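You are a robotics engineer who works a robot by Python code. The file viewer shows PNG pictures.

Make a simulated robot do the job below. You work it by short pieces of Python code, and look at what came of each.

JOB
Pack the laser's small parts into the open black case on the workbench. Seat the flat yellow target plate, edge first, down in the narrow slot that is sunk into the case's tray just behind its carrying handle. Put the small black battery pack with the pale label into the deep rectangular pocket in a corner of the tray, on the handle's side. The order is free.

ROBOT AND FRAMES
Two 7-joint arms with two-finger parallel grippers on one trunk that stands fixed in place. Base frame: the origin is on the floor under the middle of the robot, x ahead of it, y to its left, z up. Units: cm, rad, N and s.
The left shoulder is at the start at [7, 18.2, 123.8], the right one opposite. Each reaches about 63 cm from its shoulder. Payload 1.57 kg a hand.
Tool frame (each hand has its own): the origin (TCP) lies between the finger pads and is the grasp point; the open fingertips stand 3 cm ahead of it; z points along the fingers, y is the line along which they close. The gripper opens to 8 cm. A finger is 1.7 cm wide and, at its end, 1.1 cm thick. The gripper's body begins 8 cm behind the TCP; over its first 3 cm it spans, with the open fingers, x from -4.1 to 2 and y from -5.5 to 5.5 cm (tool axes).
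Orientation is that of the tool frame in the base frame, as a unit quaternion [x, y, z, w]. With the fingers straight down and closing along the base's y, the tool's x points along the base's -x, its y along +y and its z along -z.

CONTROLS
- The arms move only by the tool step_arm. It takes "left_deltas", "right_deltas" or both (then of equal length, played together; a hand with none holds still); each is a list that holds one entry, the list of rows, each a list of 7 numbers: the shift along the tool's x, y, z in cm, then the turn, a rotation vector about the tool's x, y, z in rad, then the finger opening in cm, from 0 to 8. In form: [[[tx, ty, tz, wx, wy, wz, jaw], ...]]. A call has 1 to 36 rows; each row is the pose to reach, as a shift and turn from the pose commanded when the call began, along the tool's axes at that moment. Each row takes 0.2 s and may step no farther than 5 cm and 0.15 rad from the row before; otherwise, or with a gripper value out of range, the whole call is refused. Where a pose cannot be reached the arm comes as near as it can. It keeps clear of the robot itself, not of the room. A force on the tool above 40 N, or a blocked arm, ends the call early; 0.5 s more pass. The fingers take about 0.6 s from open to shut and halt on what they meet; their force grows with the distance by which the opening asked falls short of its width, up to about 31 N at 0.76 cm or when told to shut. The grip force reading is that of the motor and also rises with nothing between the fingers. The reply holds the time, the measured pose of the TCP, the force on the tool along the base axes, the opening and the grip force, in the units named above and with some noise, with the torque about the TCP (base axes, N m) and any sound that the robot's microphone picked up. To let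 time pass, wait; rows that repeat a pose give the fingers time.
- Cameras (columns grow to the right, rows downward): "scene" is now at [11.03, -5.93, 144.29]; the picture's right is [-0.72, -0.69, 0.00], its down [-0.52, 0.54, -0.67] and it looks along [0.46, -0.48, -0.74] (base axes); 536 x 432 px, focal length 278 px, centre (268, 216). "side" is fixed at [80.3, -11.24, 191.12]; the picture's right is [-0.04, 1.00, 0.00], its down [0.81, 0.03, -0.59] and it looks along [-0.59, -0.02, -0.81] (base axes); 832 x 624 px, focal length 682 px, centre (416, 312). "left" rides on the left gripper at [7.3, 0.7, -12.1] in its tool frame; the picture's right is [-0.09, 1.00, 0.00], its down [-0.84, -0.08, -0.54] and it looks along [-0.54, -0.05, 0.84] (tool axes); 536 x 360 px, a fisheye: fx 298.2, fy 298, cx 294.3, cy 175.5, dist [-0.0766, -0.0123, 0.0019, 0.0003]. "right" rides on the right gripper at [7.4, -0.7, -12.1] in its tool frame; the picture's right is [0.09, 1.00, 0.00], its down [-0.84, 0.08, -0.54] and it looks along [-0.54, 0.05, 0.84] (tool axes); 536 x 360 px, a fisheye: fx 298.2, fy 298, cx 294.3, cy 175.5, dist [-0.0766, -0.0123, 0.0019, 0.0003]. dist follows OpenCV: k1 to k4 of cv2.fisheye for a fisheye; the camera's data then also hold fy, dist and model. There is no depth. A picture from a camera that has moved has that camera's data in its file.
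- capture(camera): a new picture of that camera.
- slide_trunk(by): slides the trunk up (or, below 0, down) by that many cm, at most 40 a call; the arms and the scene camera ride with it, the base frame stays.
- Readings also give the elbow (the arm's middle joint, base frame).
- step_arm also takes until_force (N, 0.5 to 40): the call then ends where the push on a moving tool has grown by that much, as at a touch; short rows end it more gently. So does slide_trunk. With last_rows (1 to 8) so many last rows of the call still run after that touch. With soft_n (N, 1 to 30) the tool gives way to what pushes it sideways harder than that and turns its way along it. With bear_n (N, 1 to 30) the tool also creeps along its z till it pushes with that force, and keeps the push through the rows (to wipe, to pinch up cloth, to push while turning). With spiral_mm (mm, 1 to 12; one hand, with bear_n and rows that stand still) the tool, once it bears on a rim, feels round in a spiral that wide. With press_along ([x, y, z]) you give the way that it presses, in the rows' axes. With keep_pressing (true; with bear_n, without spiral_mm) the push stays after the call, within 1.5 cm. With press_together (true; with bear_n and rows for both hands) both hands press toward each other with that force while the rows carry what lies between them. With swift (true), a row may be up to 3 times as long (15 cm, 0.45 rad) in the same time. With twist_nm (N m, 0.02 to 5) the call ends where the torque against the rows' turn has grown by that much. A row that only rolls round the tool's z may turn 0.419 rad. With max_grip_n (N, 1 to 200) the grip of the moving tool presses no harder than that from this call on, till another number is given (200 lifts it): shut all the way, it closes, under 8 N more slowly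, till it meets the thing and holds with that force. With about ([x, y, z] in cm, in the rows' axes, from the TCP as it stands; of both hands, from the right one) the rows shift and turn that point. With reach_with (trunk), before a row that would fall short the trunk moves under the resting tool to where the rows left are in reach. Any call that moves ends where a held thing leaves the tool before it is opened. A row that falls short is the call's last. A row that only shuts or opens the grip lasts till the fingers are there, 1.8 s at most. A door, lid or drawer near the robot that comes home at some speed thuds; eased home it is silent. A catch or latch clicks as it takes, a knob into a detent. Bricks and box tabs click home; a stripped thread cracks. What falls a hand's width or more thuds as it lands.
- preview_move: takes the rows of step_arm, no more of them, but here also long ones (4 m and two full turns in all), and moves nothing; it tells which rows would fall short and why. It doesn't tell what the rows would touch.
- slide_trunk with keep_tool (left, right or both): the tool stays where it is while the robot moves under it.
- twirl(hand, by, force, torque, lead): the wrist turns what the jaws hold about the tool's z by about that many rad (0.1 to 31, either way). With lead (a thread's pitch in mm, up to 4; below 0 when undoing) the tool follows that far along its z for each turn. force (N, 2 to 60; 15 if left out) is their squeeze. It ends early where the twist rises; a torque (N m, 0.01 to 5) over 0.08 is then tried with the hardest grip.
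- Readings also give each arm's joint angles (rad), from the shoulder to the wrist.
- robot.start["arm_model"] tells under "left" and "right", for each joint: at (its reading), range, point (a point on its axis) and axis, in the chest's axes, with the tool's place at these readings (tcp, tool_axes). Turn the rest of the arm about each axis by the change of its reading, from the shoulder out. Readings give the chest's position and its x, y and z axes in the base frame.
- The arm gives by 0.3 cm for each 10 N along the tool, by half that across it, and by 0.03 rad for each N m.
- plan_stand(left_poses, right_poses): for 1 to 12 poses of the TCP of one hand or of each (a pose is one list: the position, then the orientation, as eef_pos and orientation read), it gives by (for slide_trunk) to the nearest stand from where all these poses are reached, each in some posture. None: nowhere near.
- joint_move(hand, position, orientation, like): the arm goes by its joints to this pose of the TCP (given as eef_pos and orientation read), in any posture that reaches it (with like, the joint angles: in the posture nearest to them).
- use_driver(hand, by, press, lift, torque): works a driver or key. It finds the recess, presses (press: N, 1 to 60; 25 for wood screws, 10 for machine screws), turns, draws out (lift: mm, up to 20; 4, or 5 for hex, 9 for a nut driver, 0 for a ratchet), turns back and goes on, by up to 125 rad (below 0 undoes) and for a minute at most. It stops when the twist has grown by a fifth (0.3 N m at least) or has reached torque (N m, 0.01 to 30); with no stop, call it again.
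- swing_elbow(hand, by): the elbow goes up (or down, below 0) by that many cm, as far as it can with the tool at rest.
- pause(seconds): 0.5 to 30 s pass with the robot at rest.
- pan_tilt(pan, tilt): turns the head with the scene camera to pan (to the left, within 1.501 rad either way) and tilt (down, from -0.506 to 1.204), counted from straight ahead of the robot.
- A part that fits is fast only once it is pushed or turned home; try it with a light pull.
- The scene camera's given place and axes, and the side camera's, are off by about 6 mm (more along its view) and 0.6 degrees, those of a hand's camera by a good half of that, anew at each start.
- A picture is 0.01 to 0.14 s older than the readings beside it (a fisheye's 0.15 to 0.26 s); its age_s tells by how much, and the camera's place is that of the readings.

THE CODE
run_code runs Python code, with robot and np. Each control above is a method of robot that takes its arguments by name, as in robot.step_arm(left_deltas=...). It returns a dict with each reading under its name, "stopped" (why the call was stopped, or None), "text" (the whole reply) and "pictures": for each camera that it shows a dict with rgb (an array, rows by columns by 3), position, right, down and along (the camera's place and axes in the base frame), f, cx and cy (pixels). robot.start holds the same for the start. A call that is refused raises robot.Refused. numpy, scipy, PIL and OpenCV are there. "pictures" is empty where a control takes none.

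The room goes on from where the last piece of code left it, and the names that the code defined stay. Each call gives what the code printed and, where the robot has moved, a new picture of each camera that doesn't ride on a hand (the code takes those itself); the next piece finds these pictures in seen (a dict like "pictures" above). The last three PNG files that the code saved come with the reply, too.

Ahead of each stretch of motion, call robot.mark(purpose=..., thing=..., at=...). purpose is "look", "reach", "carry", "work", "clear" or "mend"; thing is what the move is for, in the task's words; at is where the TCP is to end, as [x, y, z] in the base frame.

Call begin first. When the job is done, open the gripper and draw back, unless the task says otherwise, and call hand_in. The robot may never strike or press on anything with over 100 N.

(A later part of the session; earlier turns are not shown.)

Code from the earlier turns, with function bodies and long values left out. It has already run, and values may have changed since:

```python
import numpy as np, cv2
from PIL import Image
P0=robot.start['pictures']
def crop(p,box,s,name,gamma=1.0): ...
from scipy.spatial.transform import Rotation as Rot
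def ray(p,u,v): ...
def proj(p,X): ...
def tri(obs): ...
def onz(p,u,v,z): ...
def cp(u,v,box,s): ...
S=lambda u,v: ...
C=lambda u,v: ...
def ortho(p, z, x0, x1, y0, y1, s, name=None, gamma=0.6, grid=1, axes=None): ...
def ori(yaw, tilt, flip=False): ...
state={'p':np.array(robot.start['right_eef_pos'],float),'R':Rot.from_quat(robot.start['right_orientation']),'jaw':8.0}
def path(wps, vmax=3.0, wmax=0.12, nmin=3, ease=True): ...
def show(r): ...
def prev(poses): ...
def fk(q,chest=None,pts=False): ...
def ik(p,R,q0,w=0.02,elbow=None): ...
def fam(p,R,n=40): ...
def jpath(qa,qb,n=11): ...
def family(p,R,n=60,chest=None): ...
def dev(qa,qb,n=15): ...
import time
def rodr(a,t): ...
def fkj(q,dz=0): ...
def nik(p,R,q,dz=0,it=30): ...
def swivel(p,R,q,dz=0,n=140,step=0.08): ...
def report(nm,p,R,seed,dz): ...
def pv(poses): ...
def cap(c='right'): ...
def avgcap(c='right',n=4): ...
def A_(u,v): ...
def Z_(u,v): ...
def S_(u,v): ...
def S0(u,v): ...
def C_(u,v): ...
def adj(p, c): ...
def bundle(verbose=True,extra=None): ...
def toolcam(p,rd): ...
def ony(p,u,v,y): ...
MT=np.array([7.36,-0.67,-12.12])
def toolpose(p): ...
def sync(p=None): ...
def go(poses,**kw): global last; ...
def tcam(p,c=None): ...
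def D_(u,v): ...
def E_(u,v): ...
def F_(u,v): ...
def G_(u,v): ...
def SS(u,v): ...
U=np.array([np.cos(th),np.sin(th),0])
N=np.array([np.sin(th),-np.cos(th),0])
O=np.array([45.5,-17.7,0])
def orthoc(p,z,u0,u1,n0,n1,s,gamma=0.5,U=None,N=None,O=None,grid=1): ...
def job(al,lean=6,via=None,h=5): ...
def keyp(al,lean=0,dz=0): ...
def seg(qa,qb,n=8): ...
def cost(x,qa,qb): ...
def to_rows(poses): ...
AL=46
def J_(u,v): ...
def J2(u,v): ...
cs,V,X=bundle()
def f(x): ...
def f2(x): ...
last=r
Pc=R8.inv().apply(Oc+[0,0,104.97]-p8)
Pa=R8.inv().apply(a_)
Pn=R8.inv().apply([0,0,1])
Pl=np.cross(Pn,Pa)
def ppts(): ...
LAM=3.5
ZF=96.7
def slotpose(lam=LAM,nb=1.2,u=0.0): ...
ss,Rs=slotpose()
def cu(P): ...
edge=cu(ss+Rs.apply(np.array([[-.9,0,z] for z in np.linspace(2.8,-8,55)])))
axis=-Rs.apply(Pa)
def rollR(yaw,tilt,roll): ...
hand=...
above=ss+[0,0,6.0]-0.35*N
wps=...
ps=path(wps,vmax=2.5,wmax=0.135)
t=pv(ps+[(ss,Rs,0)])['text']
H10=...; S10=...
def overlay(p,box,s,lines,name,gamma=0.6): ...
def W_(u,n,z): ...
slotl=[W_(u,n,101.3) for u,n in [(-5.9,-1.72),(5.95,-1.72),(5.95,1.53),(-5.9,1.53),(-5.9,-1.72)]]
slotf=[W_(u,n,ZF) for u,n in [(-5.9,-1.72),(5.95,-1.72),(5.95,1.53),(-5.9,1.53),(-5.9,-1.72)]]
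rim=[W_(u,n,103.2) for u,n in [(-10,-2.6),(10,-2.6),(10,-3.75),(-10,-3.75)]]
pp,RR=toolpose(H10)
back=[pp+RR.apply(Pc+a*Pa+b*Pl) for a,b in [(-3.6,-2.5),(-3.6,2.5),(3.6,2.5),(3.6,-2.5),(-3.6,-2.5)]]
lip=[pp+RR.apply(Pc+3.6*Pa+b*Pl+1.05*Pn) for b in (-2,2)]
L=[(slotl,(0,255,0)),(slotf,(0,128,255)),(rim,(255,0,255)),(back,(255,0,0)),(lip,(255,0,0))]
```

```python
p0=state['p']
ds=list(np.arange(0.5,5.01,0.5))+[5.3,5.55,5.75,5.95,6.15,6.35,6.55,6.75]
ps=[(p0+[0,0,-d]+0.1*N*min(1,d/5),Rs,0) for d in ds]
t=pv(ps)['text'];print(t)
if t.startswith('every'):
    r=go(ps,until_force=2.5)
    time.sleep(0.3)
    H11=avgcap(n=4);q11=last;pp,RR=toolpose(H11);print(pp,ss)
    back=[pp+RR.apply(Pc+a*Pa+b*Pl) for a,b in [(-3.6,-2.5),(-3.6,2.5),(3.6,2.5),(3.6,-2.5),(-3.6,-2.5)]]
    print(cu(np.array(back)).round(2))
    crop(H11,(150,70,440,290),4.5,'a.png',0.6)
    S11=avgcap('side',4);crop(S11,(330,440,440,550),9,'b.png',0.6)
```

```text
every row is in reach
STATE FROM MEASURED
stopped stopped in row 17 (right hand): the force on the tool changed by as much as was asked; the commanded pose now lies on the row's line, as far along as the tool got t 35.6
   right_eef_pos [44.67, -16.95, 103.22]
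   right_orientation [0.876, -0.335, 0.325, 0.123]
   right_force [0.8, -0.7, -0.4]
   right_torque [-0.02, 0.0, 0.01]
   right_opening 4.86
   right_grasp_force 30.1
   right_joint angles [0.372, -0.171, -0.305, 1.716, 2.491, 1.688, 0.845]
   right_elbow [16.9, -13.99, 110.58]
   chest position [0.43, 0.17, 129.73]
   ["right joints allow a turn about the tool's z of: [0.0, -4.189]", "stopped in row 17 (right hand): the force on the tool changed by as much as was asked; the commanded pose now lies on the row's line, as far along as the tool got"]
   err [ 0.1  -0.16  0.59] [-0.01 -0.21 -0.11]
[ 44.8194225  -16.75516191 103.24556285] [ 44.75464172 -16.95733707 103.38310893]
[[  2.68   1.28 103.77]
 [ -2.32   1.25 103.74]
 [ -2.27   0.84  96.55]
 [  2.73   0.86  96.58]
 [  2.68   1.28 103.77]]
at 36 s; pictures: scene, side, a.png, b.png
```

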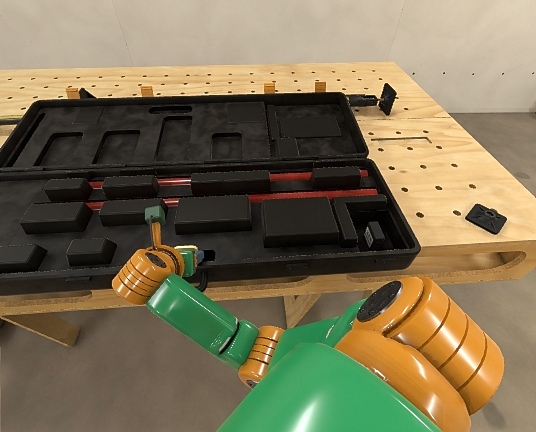

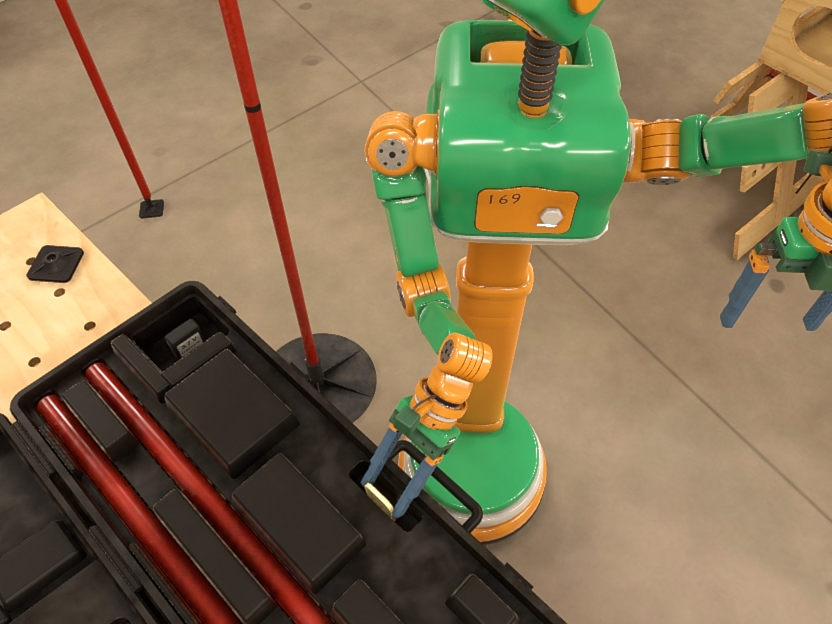

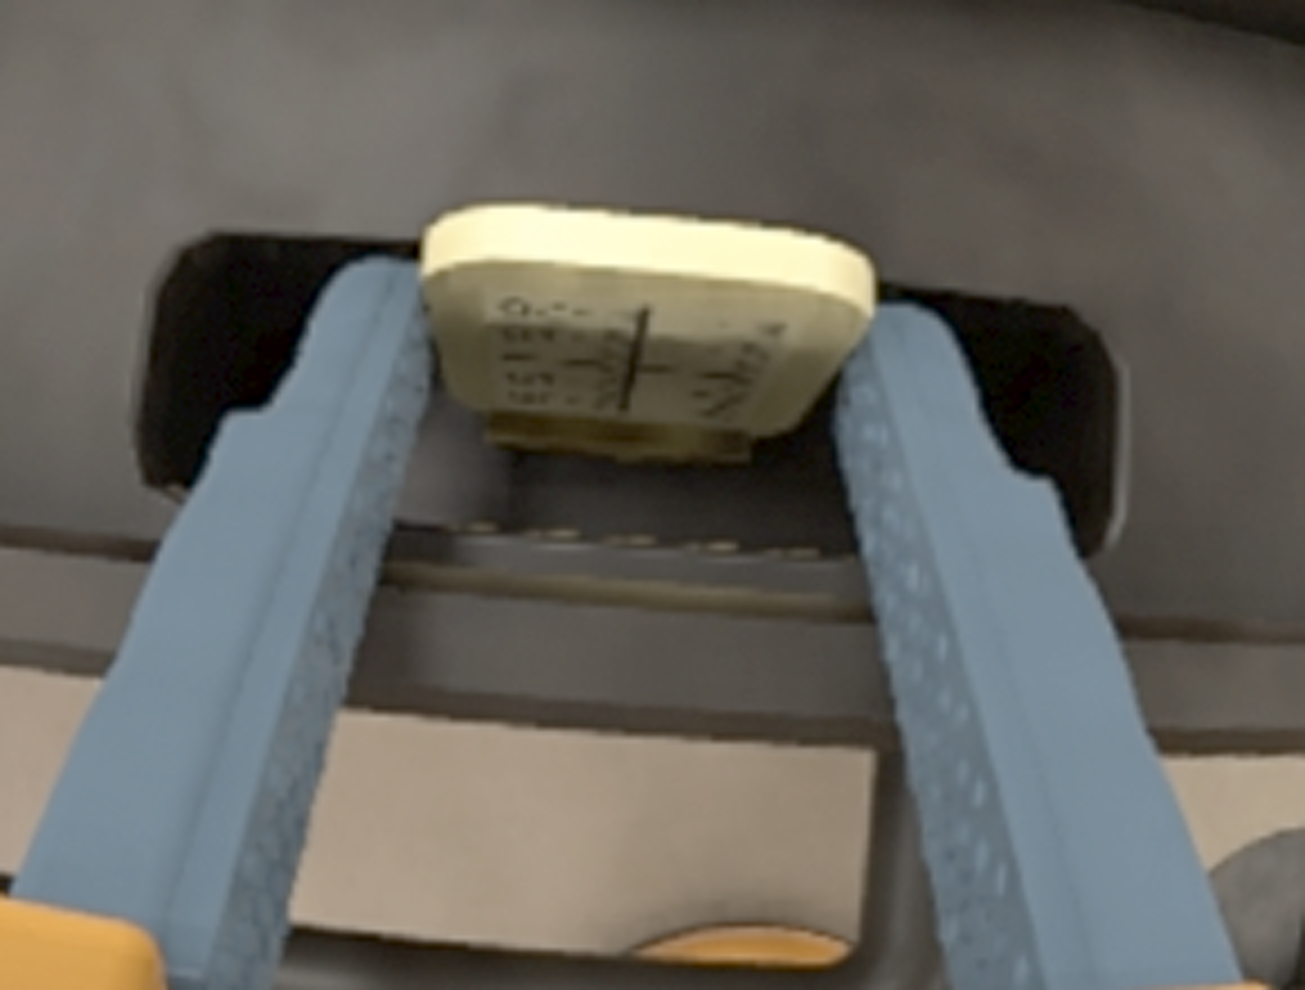

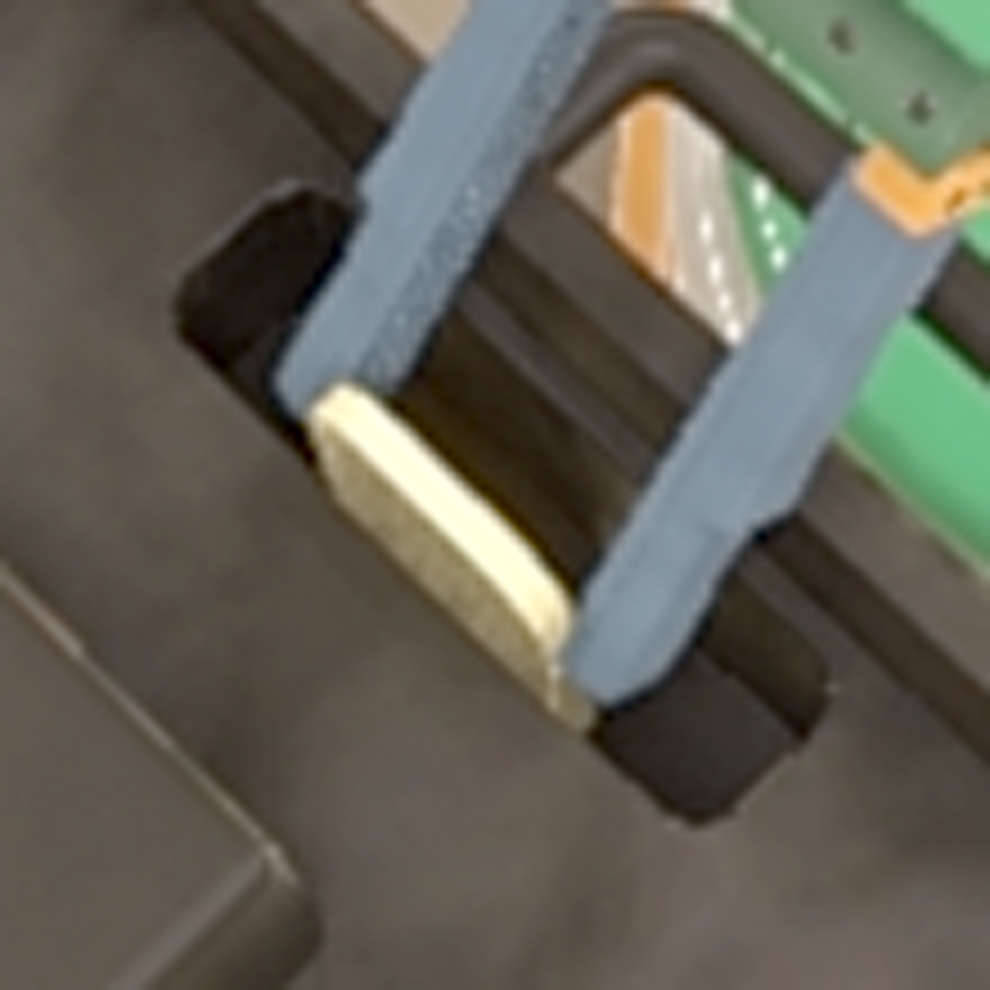

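```python
pc=p0+0.1*N;pc[2]=103.25
state.update(p=pc,R=Rs,jaw=4.86)
saved=dict(state)
opening=[(pc,Rs,5.6),(pc,Rs,6.4),(pc,Rs,6.4)]
state['jaw']=6.4
ok=None
for end,Re in [(pc+[0,0,12]-2*N-4*U,ori(-36,52,True)),(pc+[0,0,11]-1*N-5*U,ori(-34,54,True)),(pc+[0,0,10]-1*N-3*U,ori(-36,55,True))]:
    ret=path([(pc+[0,0,5.0]-0.8*N,ori(-41.7,43,True),6.5),(end,Re,7.0)],vmax=2.2)
    t=pv(opening+ret)['text'];print(t)
    if t.startswith('every'): ok=(end,ret);break
if ok:
    for p,R,j in ok[1]: print(cu(p+R.apply(np.array([[-.85,-3.2,2.7],[-.85,3.2,2.7]]))).round(1).tolist())
    robot.mark(purpose="clear",thing="yellow target plate",at=[float(v) for v in ok[0].round(1)])
    r=go(opening+ok[1])
    time.sleep(0.5)
    H12=avgcap(n=4);q12=last
    crop(H12,(0,0,536,360),2.2,'a.png',0.6)
    S12=avgcap('side',4);crop(S12,(120,270,470,560),3.5,'b.png',0.6)
```

```text
every row is in reach
[[3.4, -0.3, 101.3], [-3.0, -0.3, 101.3]]
[[3.4, -0.5, 102.6], [-3.0, -0.5, 102.6]]
[[3.4, -0.7, 104.5], [-3.0, -0.7, 104.5]]
[[3.2, -1.0, 106.3], [-3.2, -0.9, 106.3]]
[[2.7, -1.2, 108.0], [-3.7, -1.0, 108.0]]
[[1.9, -1.5, 109.7], [-4.5, -1.1, 109.7]]
[[0.8, -1.8, 111.4], [-5.6, -1.3, 111.3]]
[[-0.1, -1.9, 112.4], [-6.5, -1.3, 112.4]]
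[[-0.6, -2.0, 112.9], [-7.0, -1.4, 112.9]]
stopped None t 38.9
   right_eef_pos [40.4, -18.55, 115.09]
   right_orientation [0.855, -0.279, 0.417, 0.134]
   right_force [0.0, 0.1, 0.4]
   right_torque [0.0, 0.0, -0.03]
   right_opening 7.0
   right_grasp_force 0.0
   right_joint angles [0.407, -0.154, -0.421, 2.264, 2.311, 1.998, 0.45]
   right_elbow [17.51, -13.98, 110.54]
   chest position [0.38, 0.17, 129.73]
   ["right joints allow a turn about the tool's z of: [0.0, -3.142]"]
   err [-0.01 -0.1  -0.16] [ 0.2  -0.06 -0.05]
at 39 s; pictures: scene, side, a.png, b.png
```

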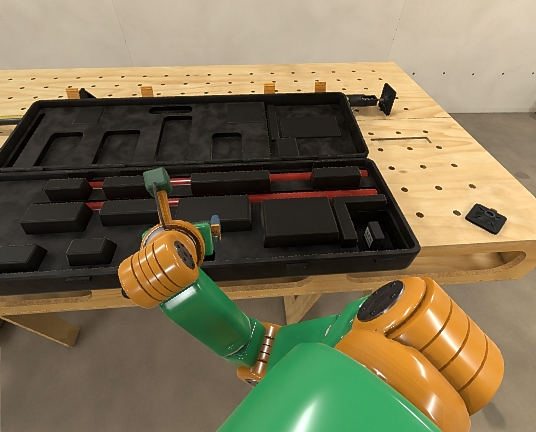

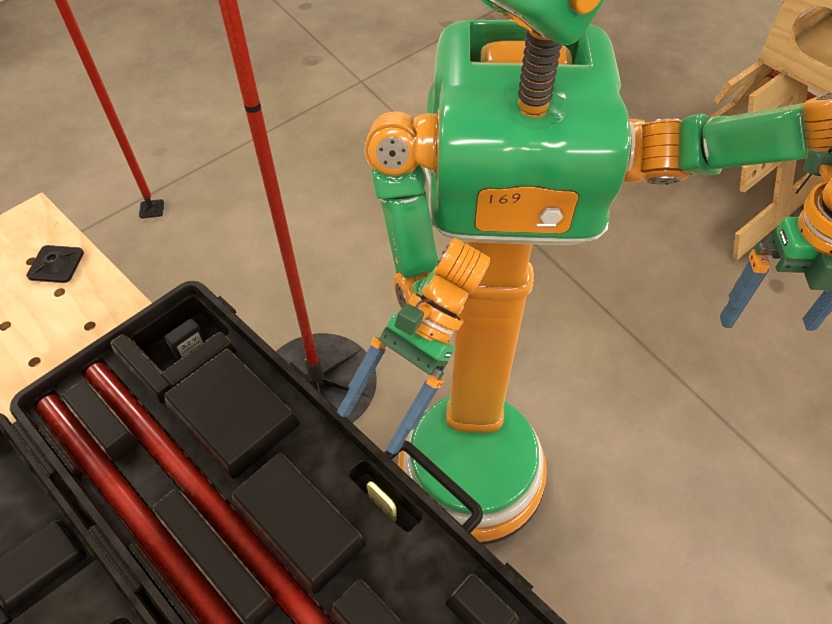

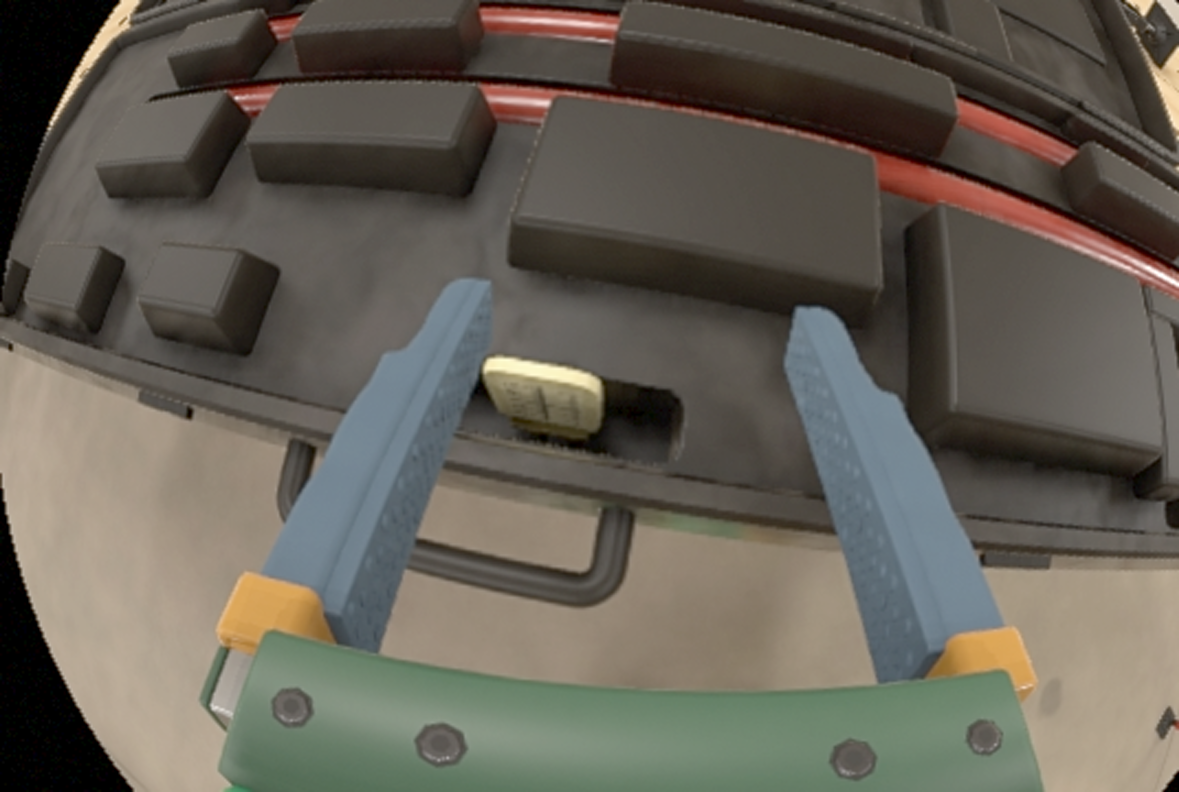

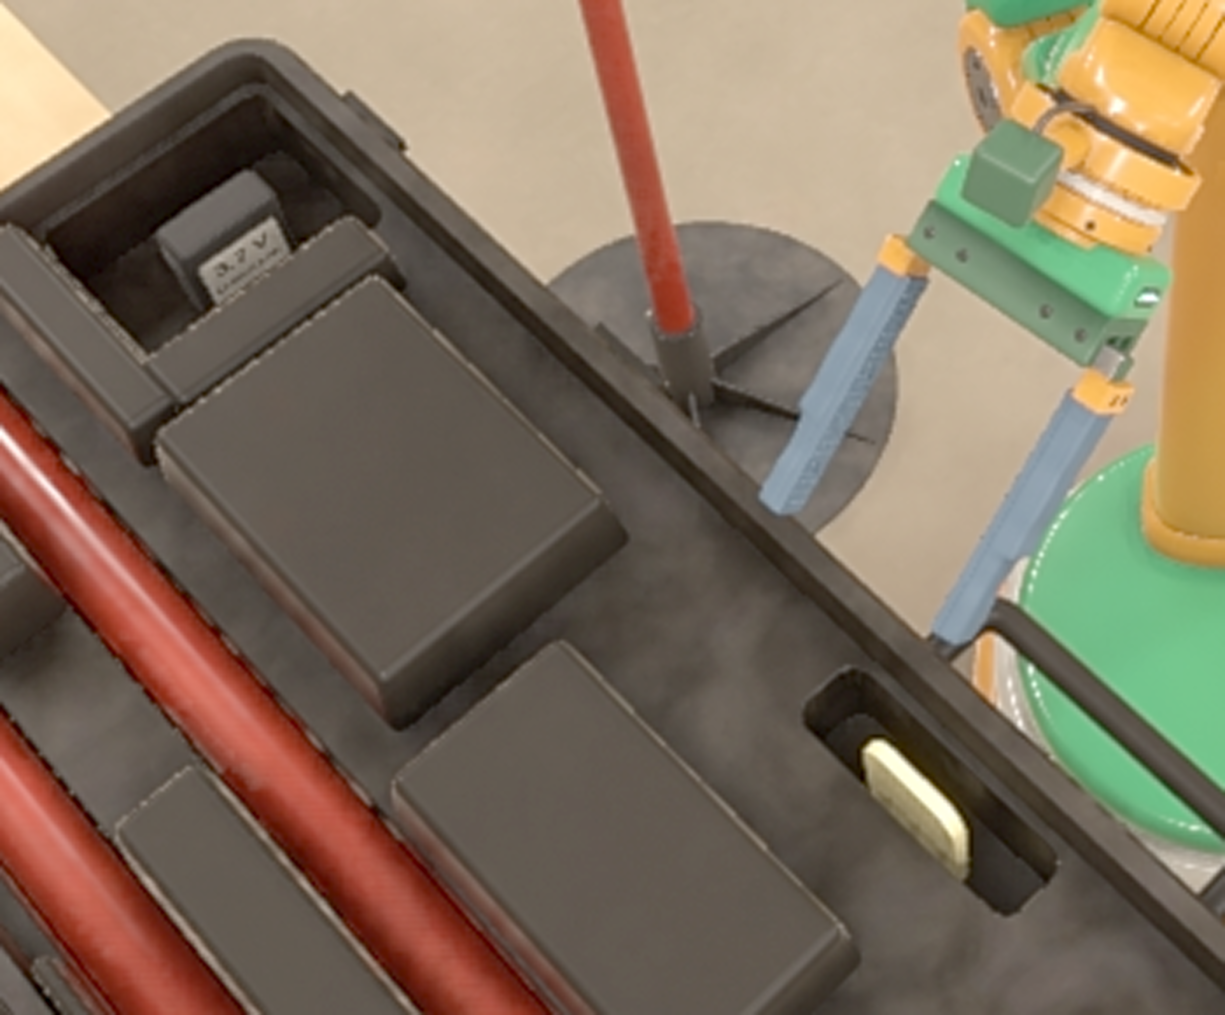

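```python
time.sleep(1.0)
H13=avgcap(n=3);S13=avgcap('side',4)
out=[W_(0.2+b,0.9,96.55+a) for a,b in [(7.2,-2.5),(7.2,2.5),(0,2.5),(0,-2.5),(7.2,-2.5)]]
overlay(adj(H13,cs['hand']),(190,140,330,230),8,[(slotl,(0,255,0)),(out,(255,0,0))],'a.png')
overlay(adj(S13,cs['side']),(340,450,430,540),10,[(slotl,(0,255,0)),(out,(255,0,0))],'b.png')
d=np.abs(S13['rgb'].astype(float)-P0['side']['rgb'].astype(float)).mean(2)
Image.fromarray(np.clip(d*5,0,255).astype(np.uint8)).save('c.png')
```

```text
at 39 s; pictures: a.png, b.png, c.png
```

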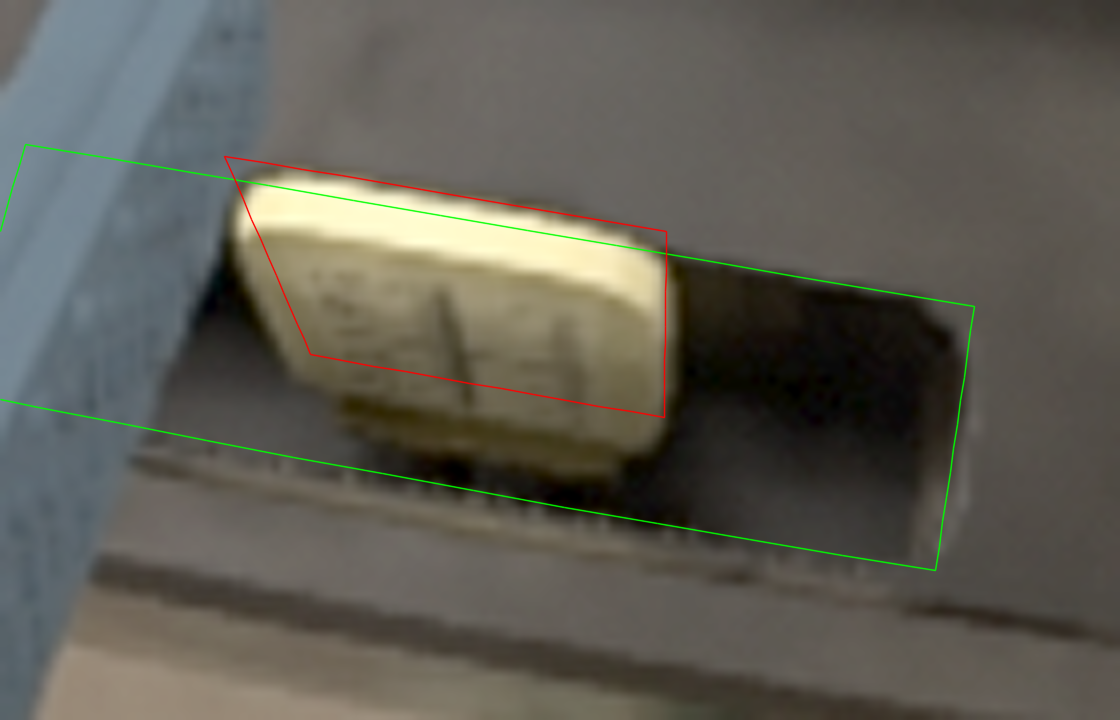

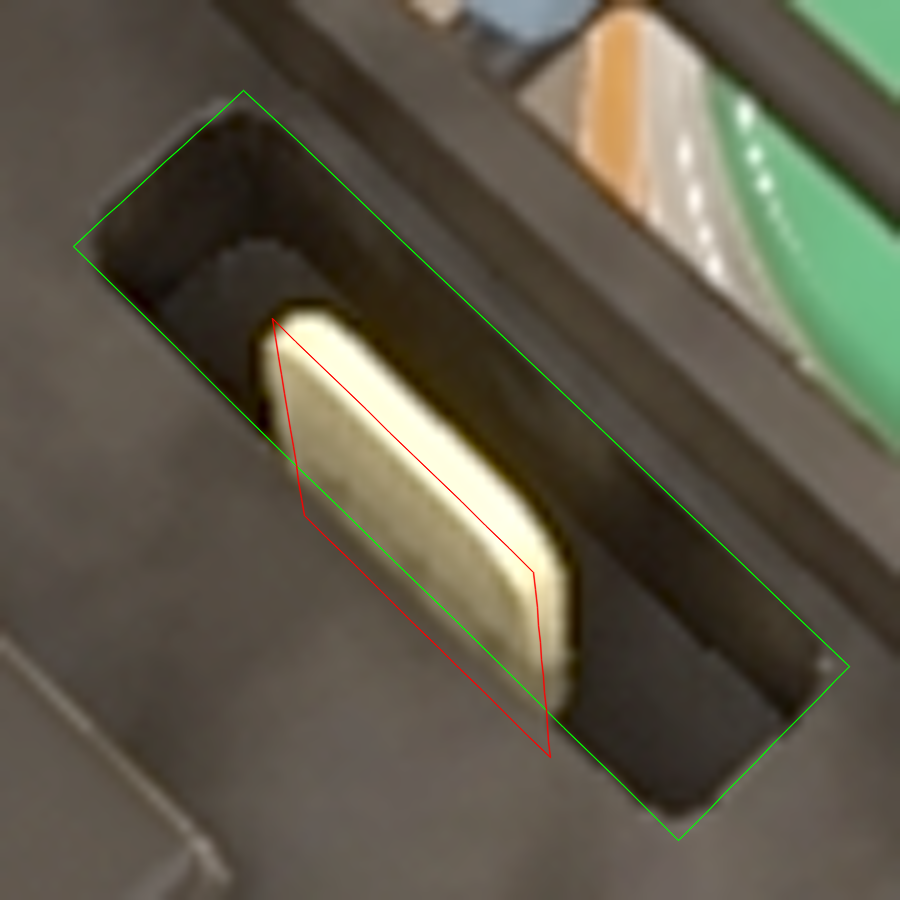

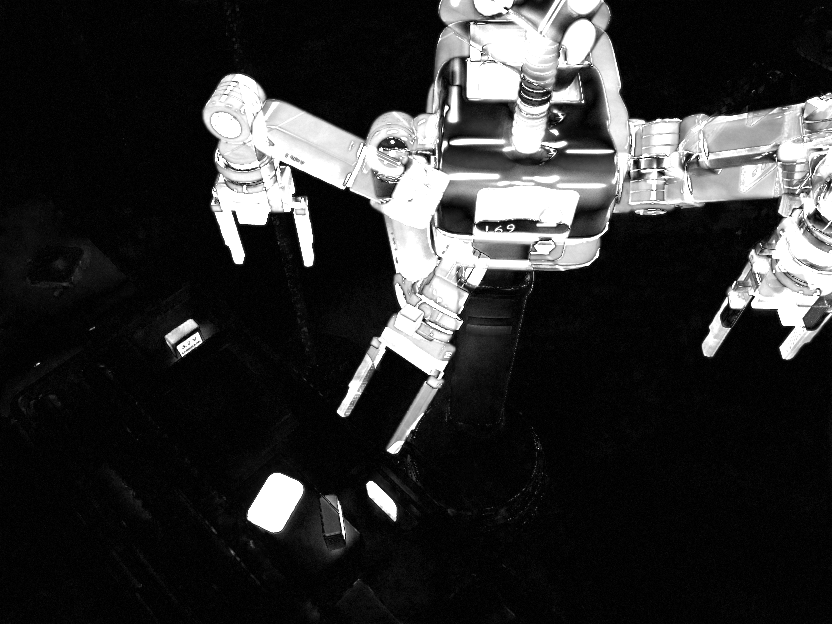

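Request:
hand_in()

```text
Handed in.
```

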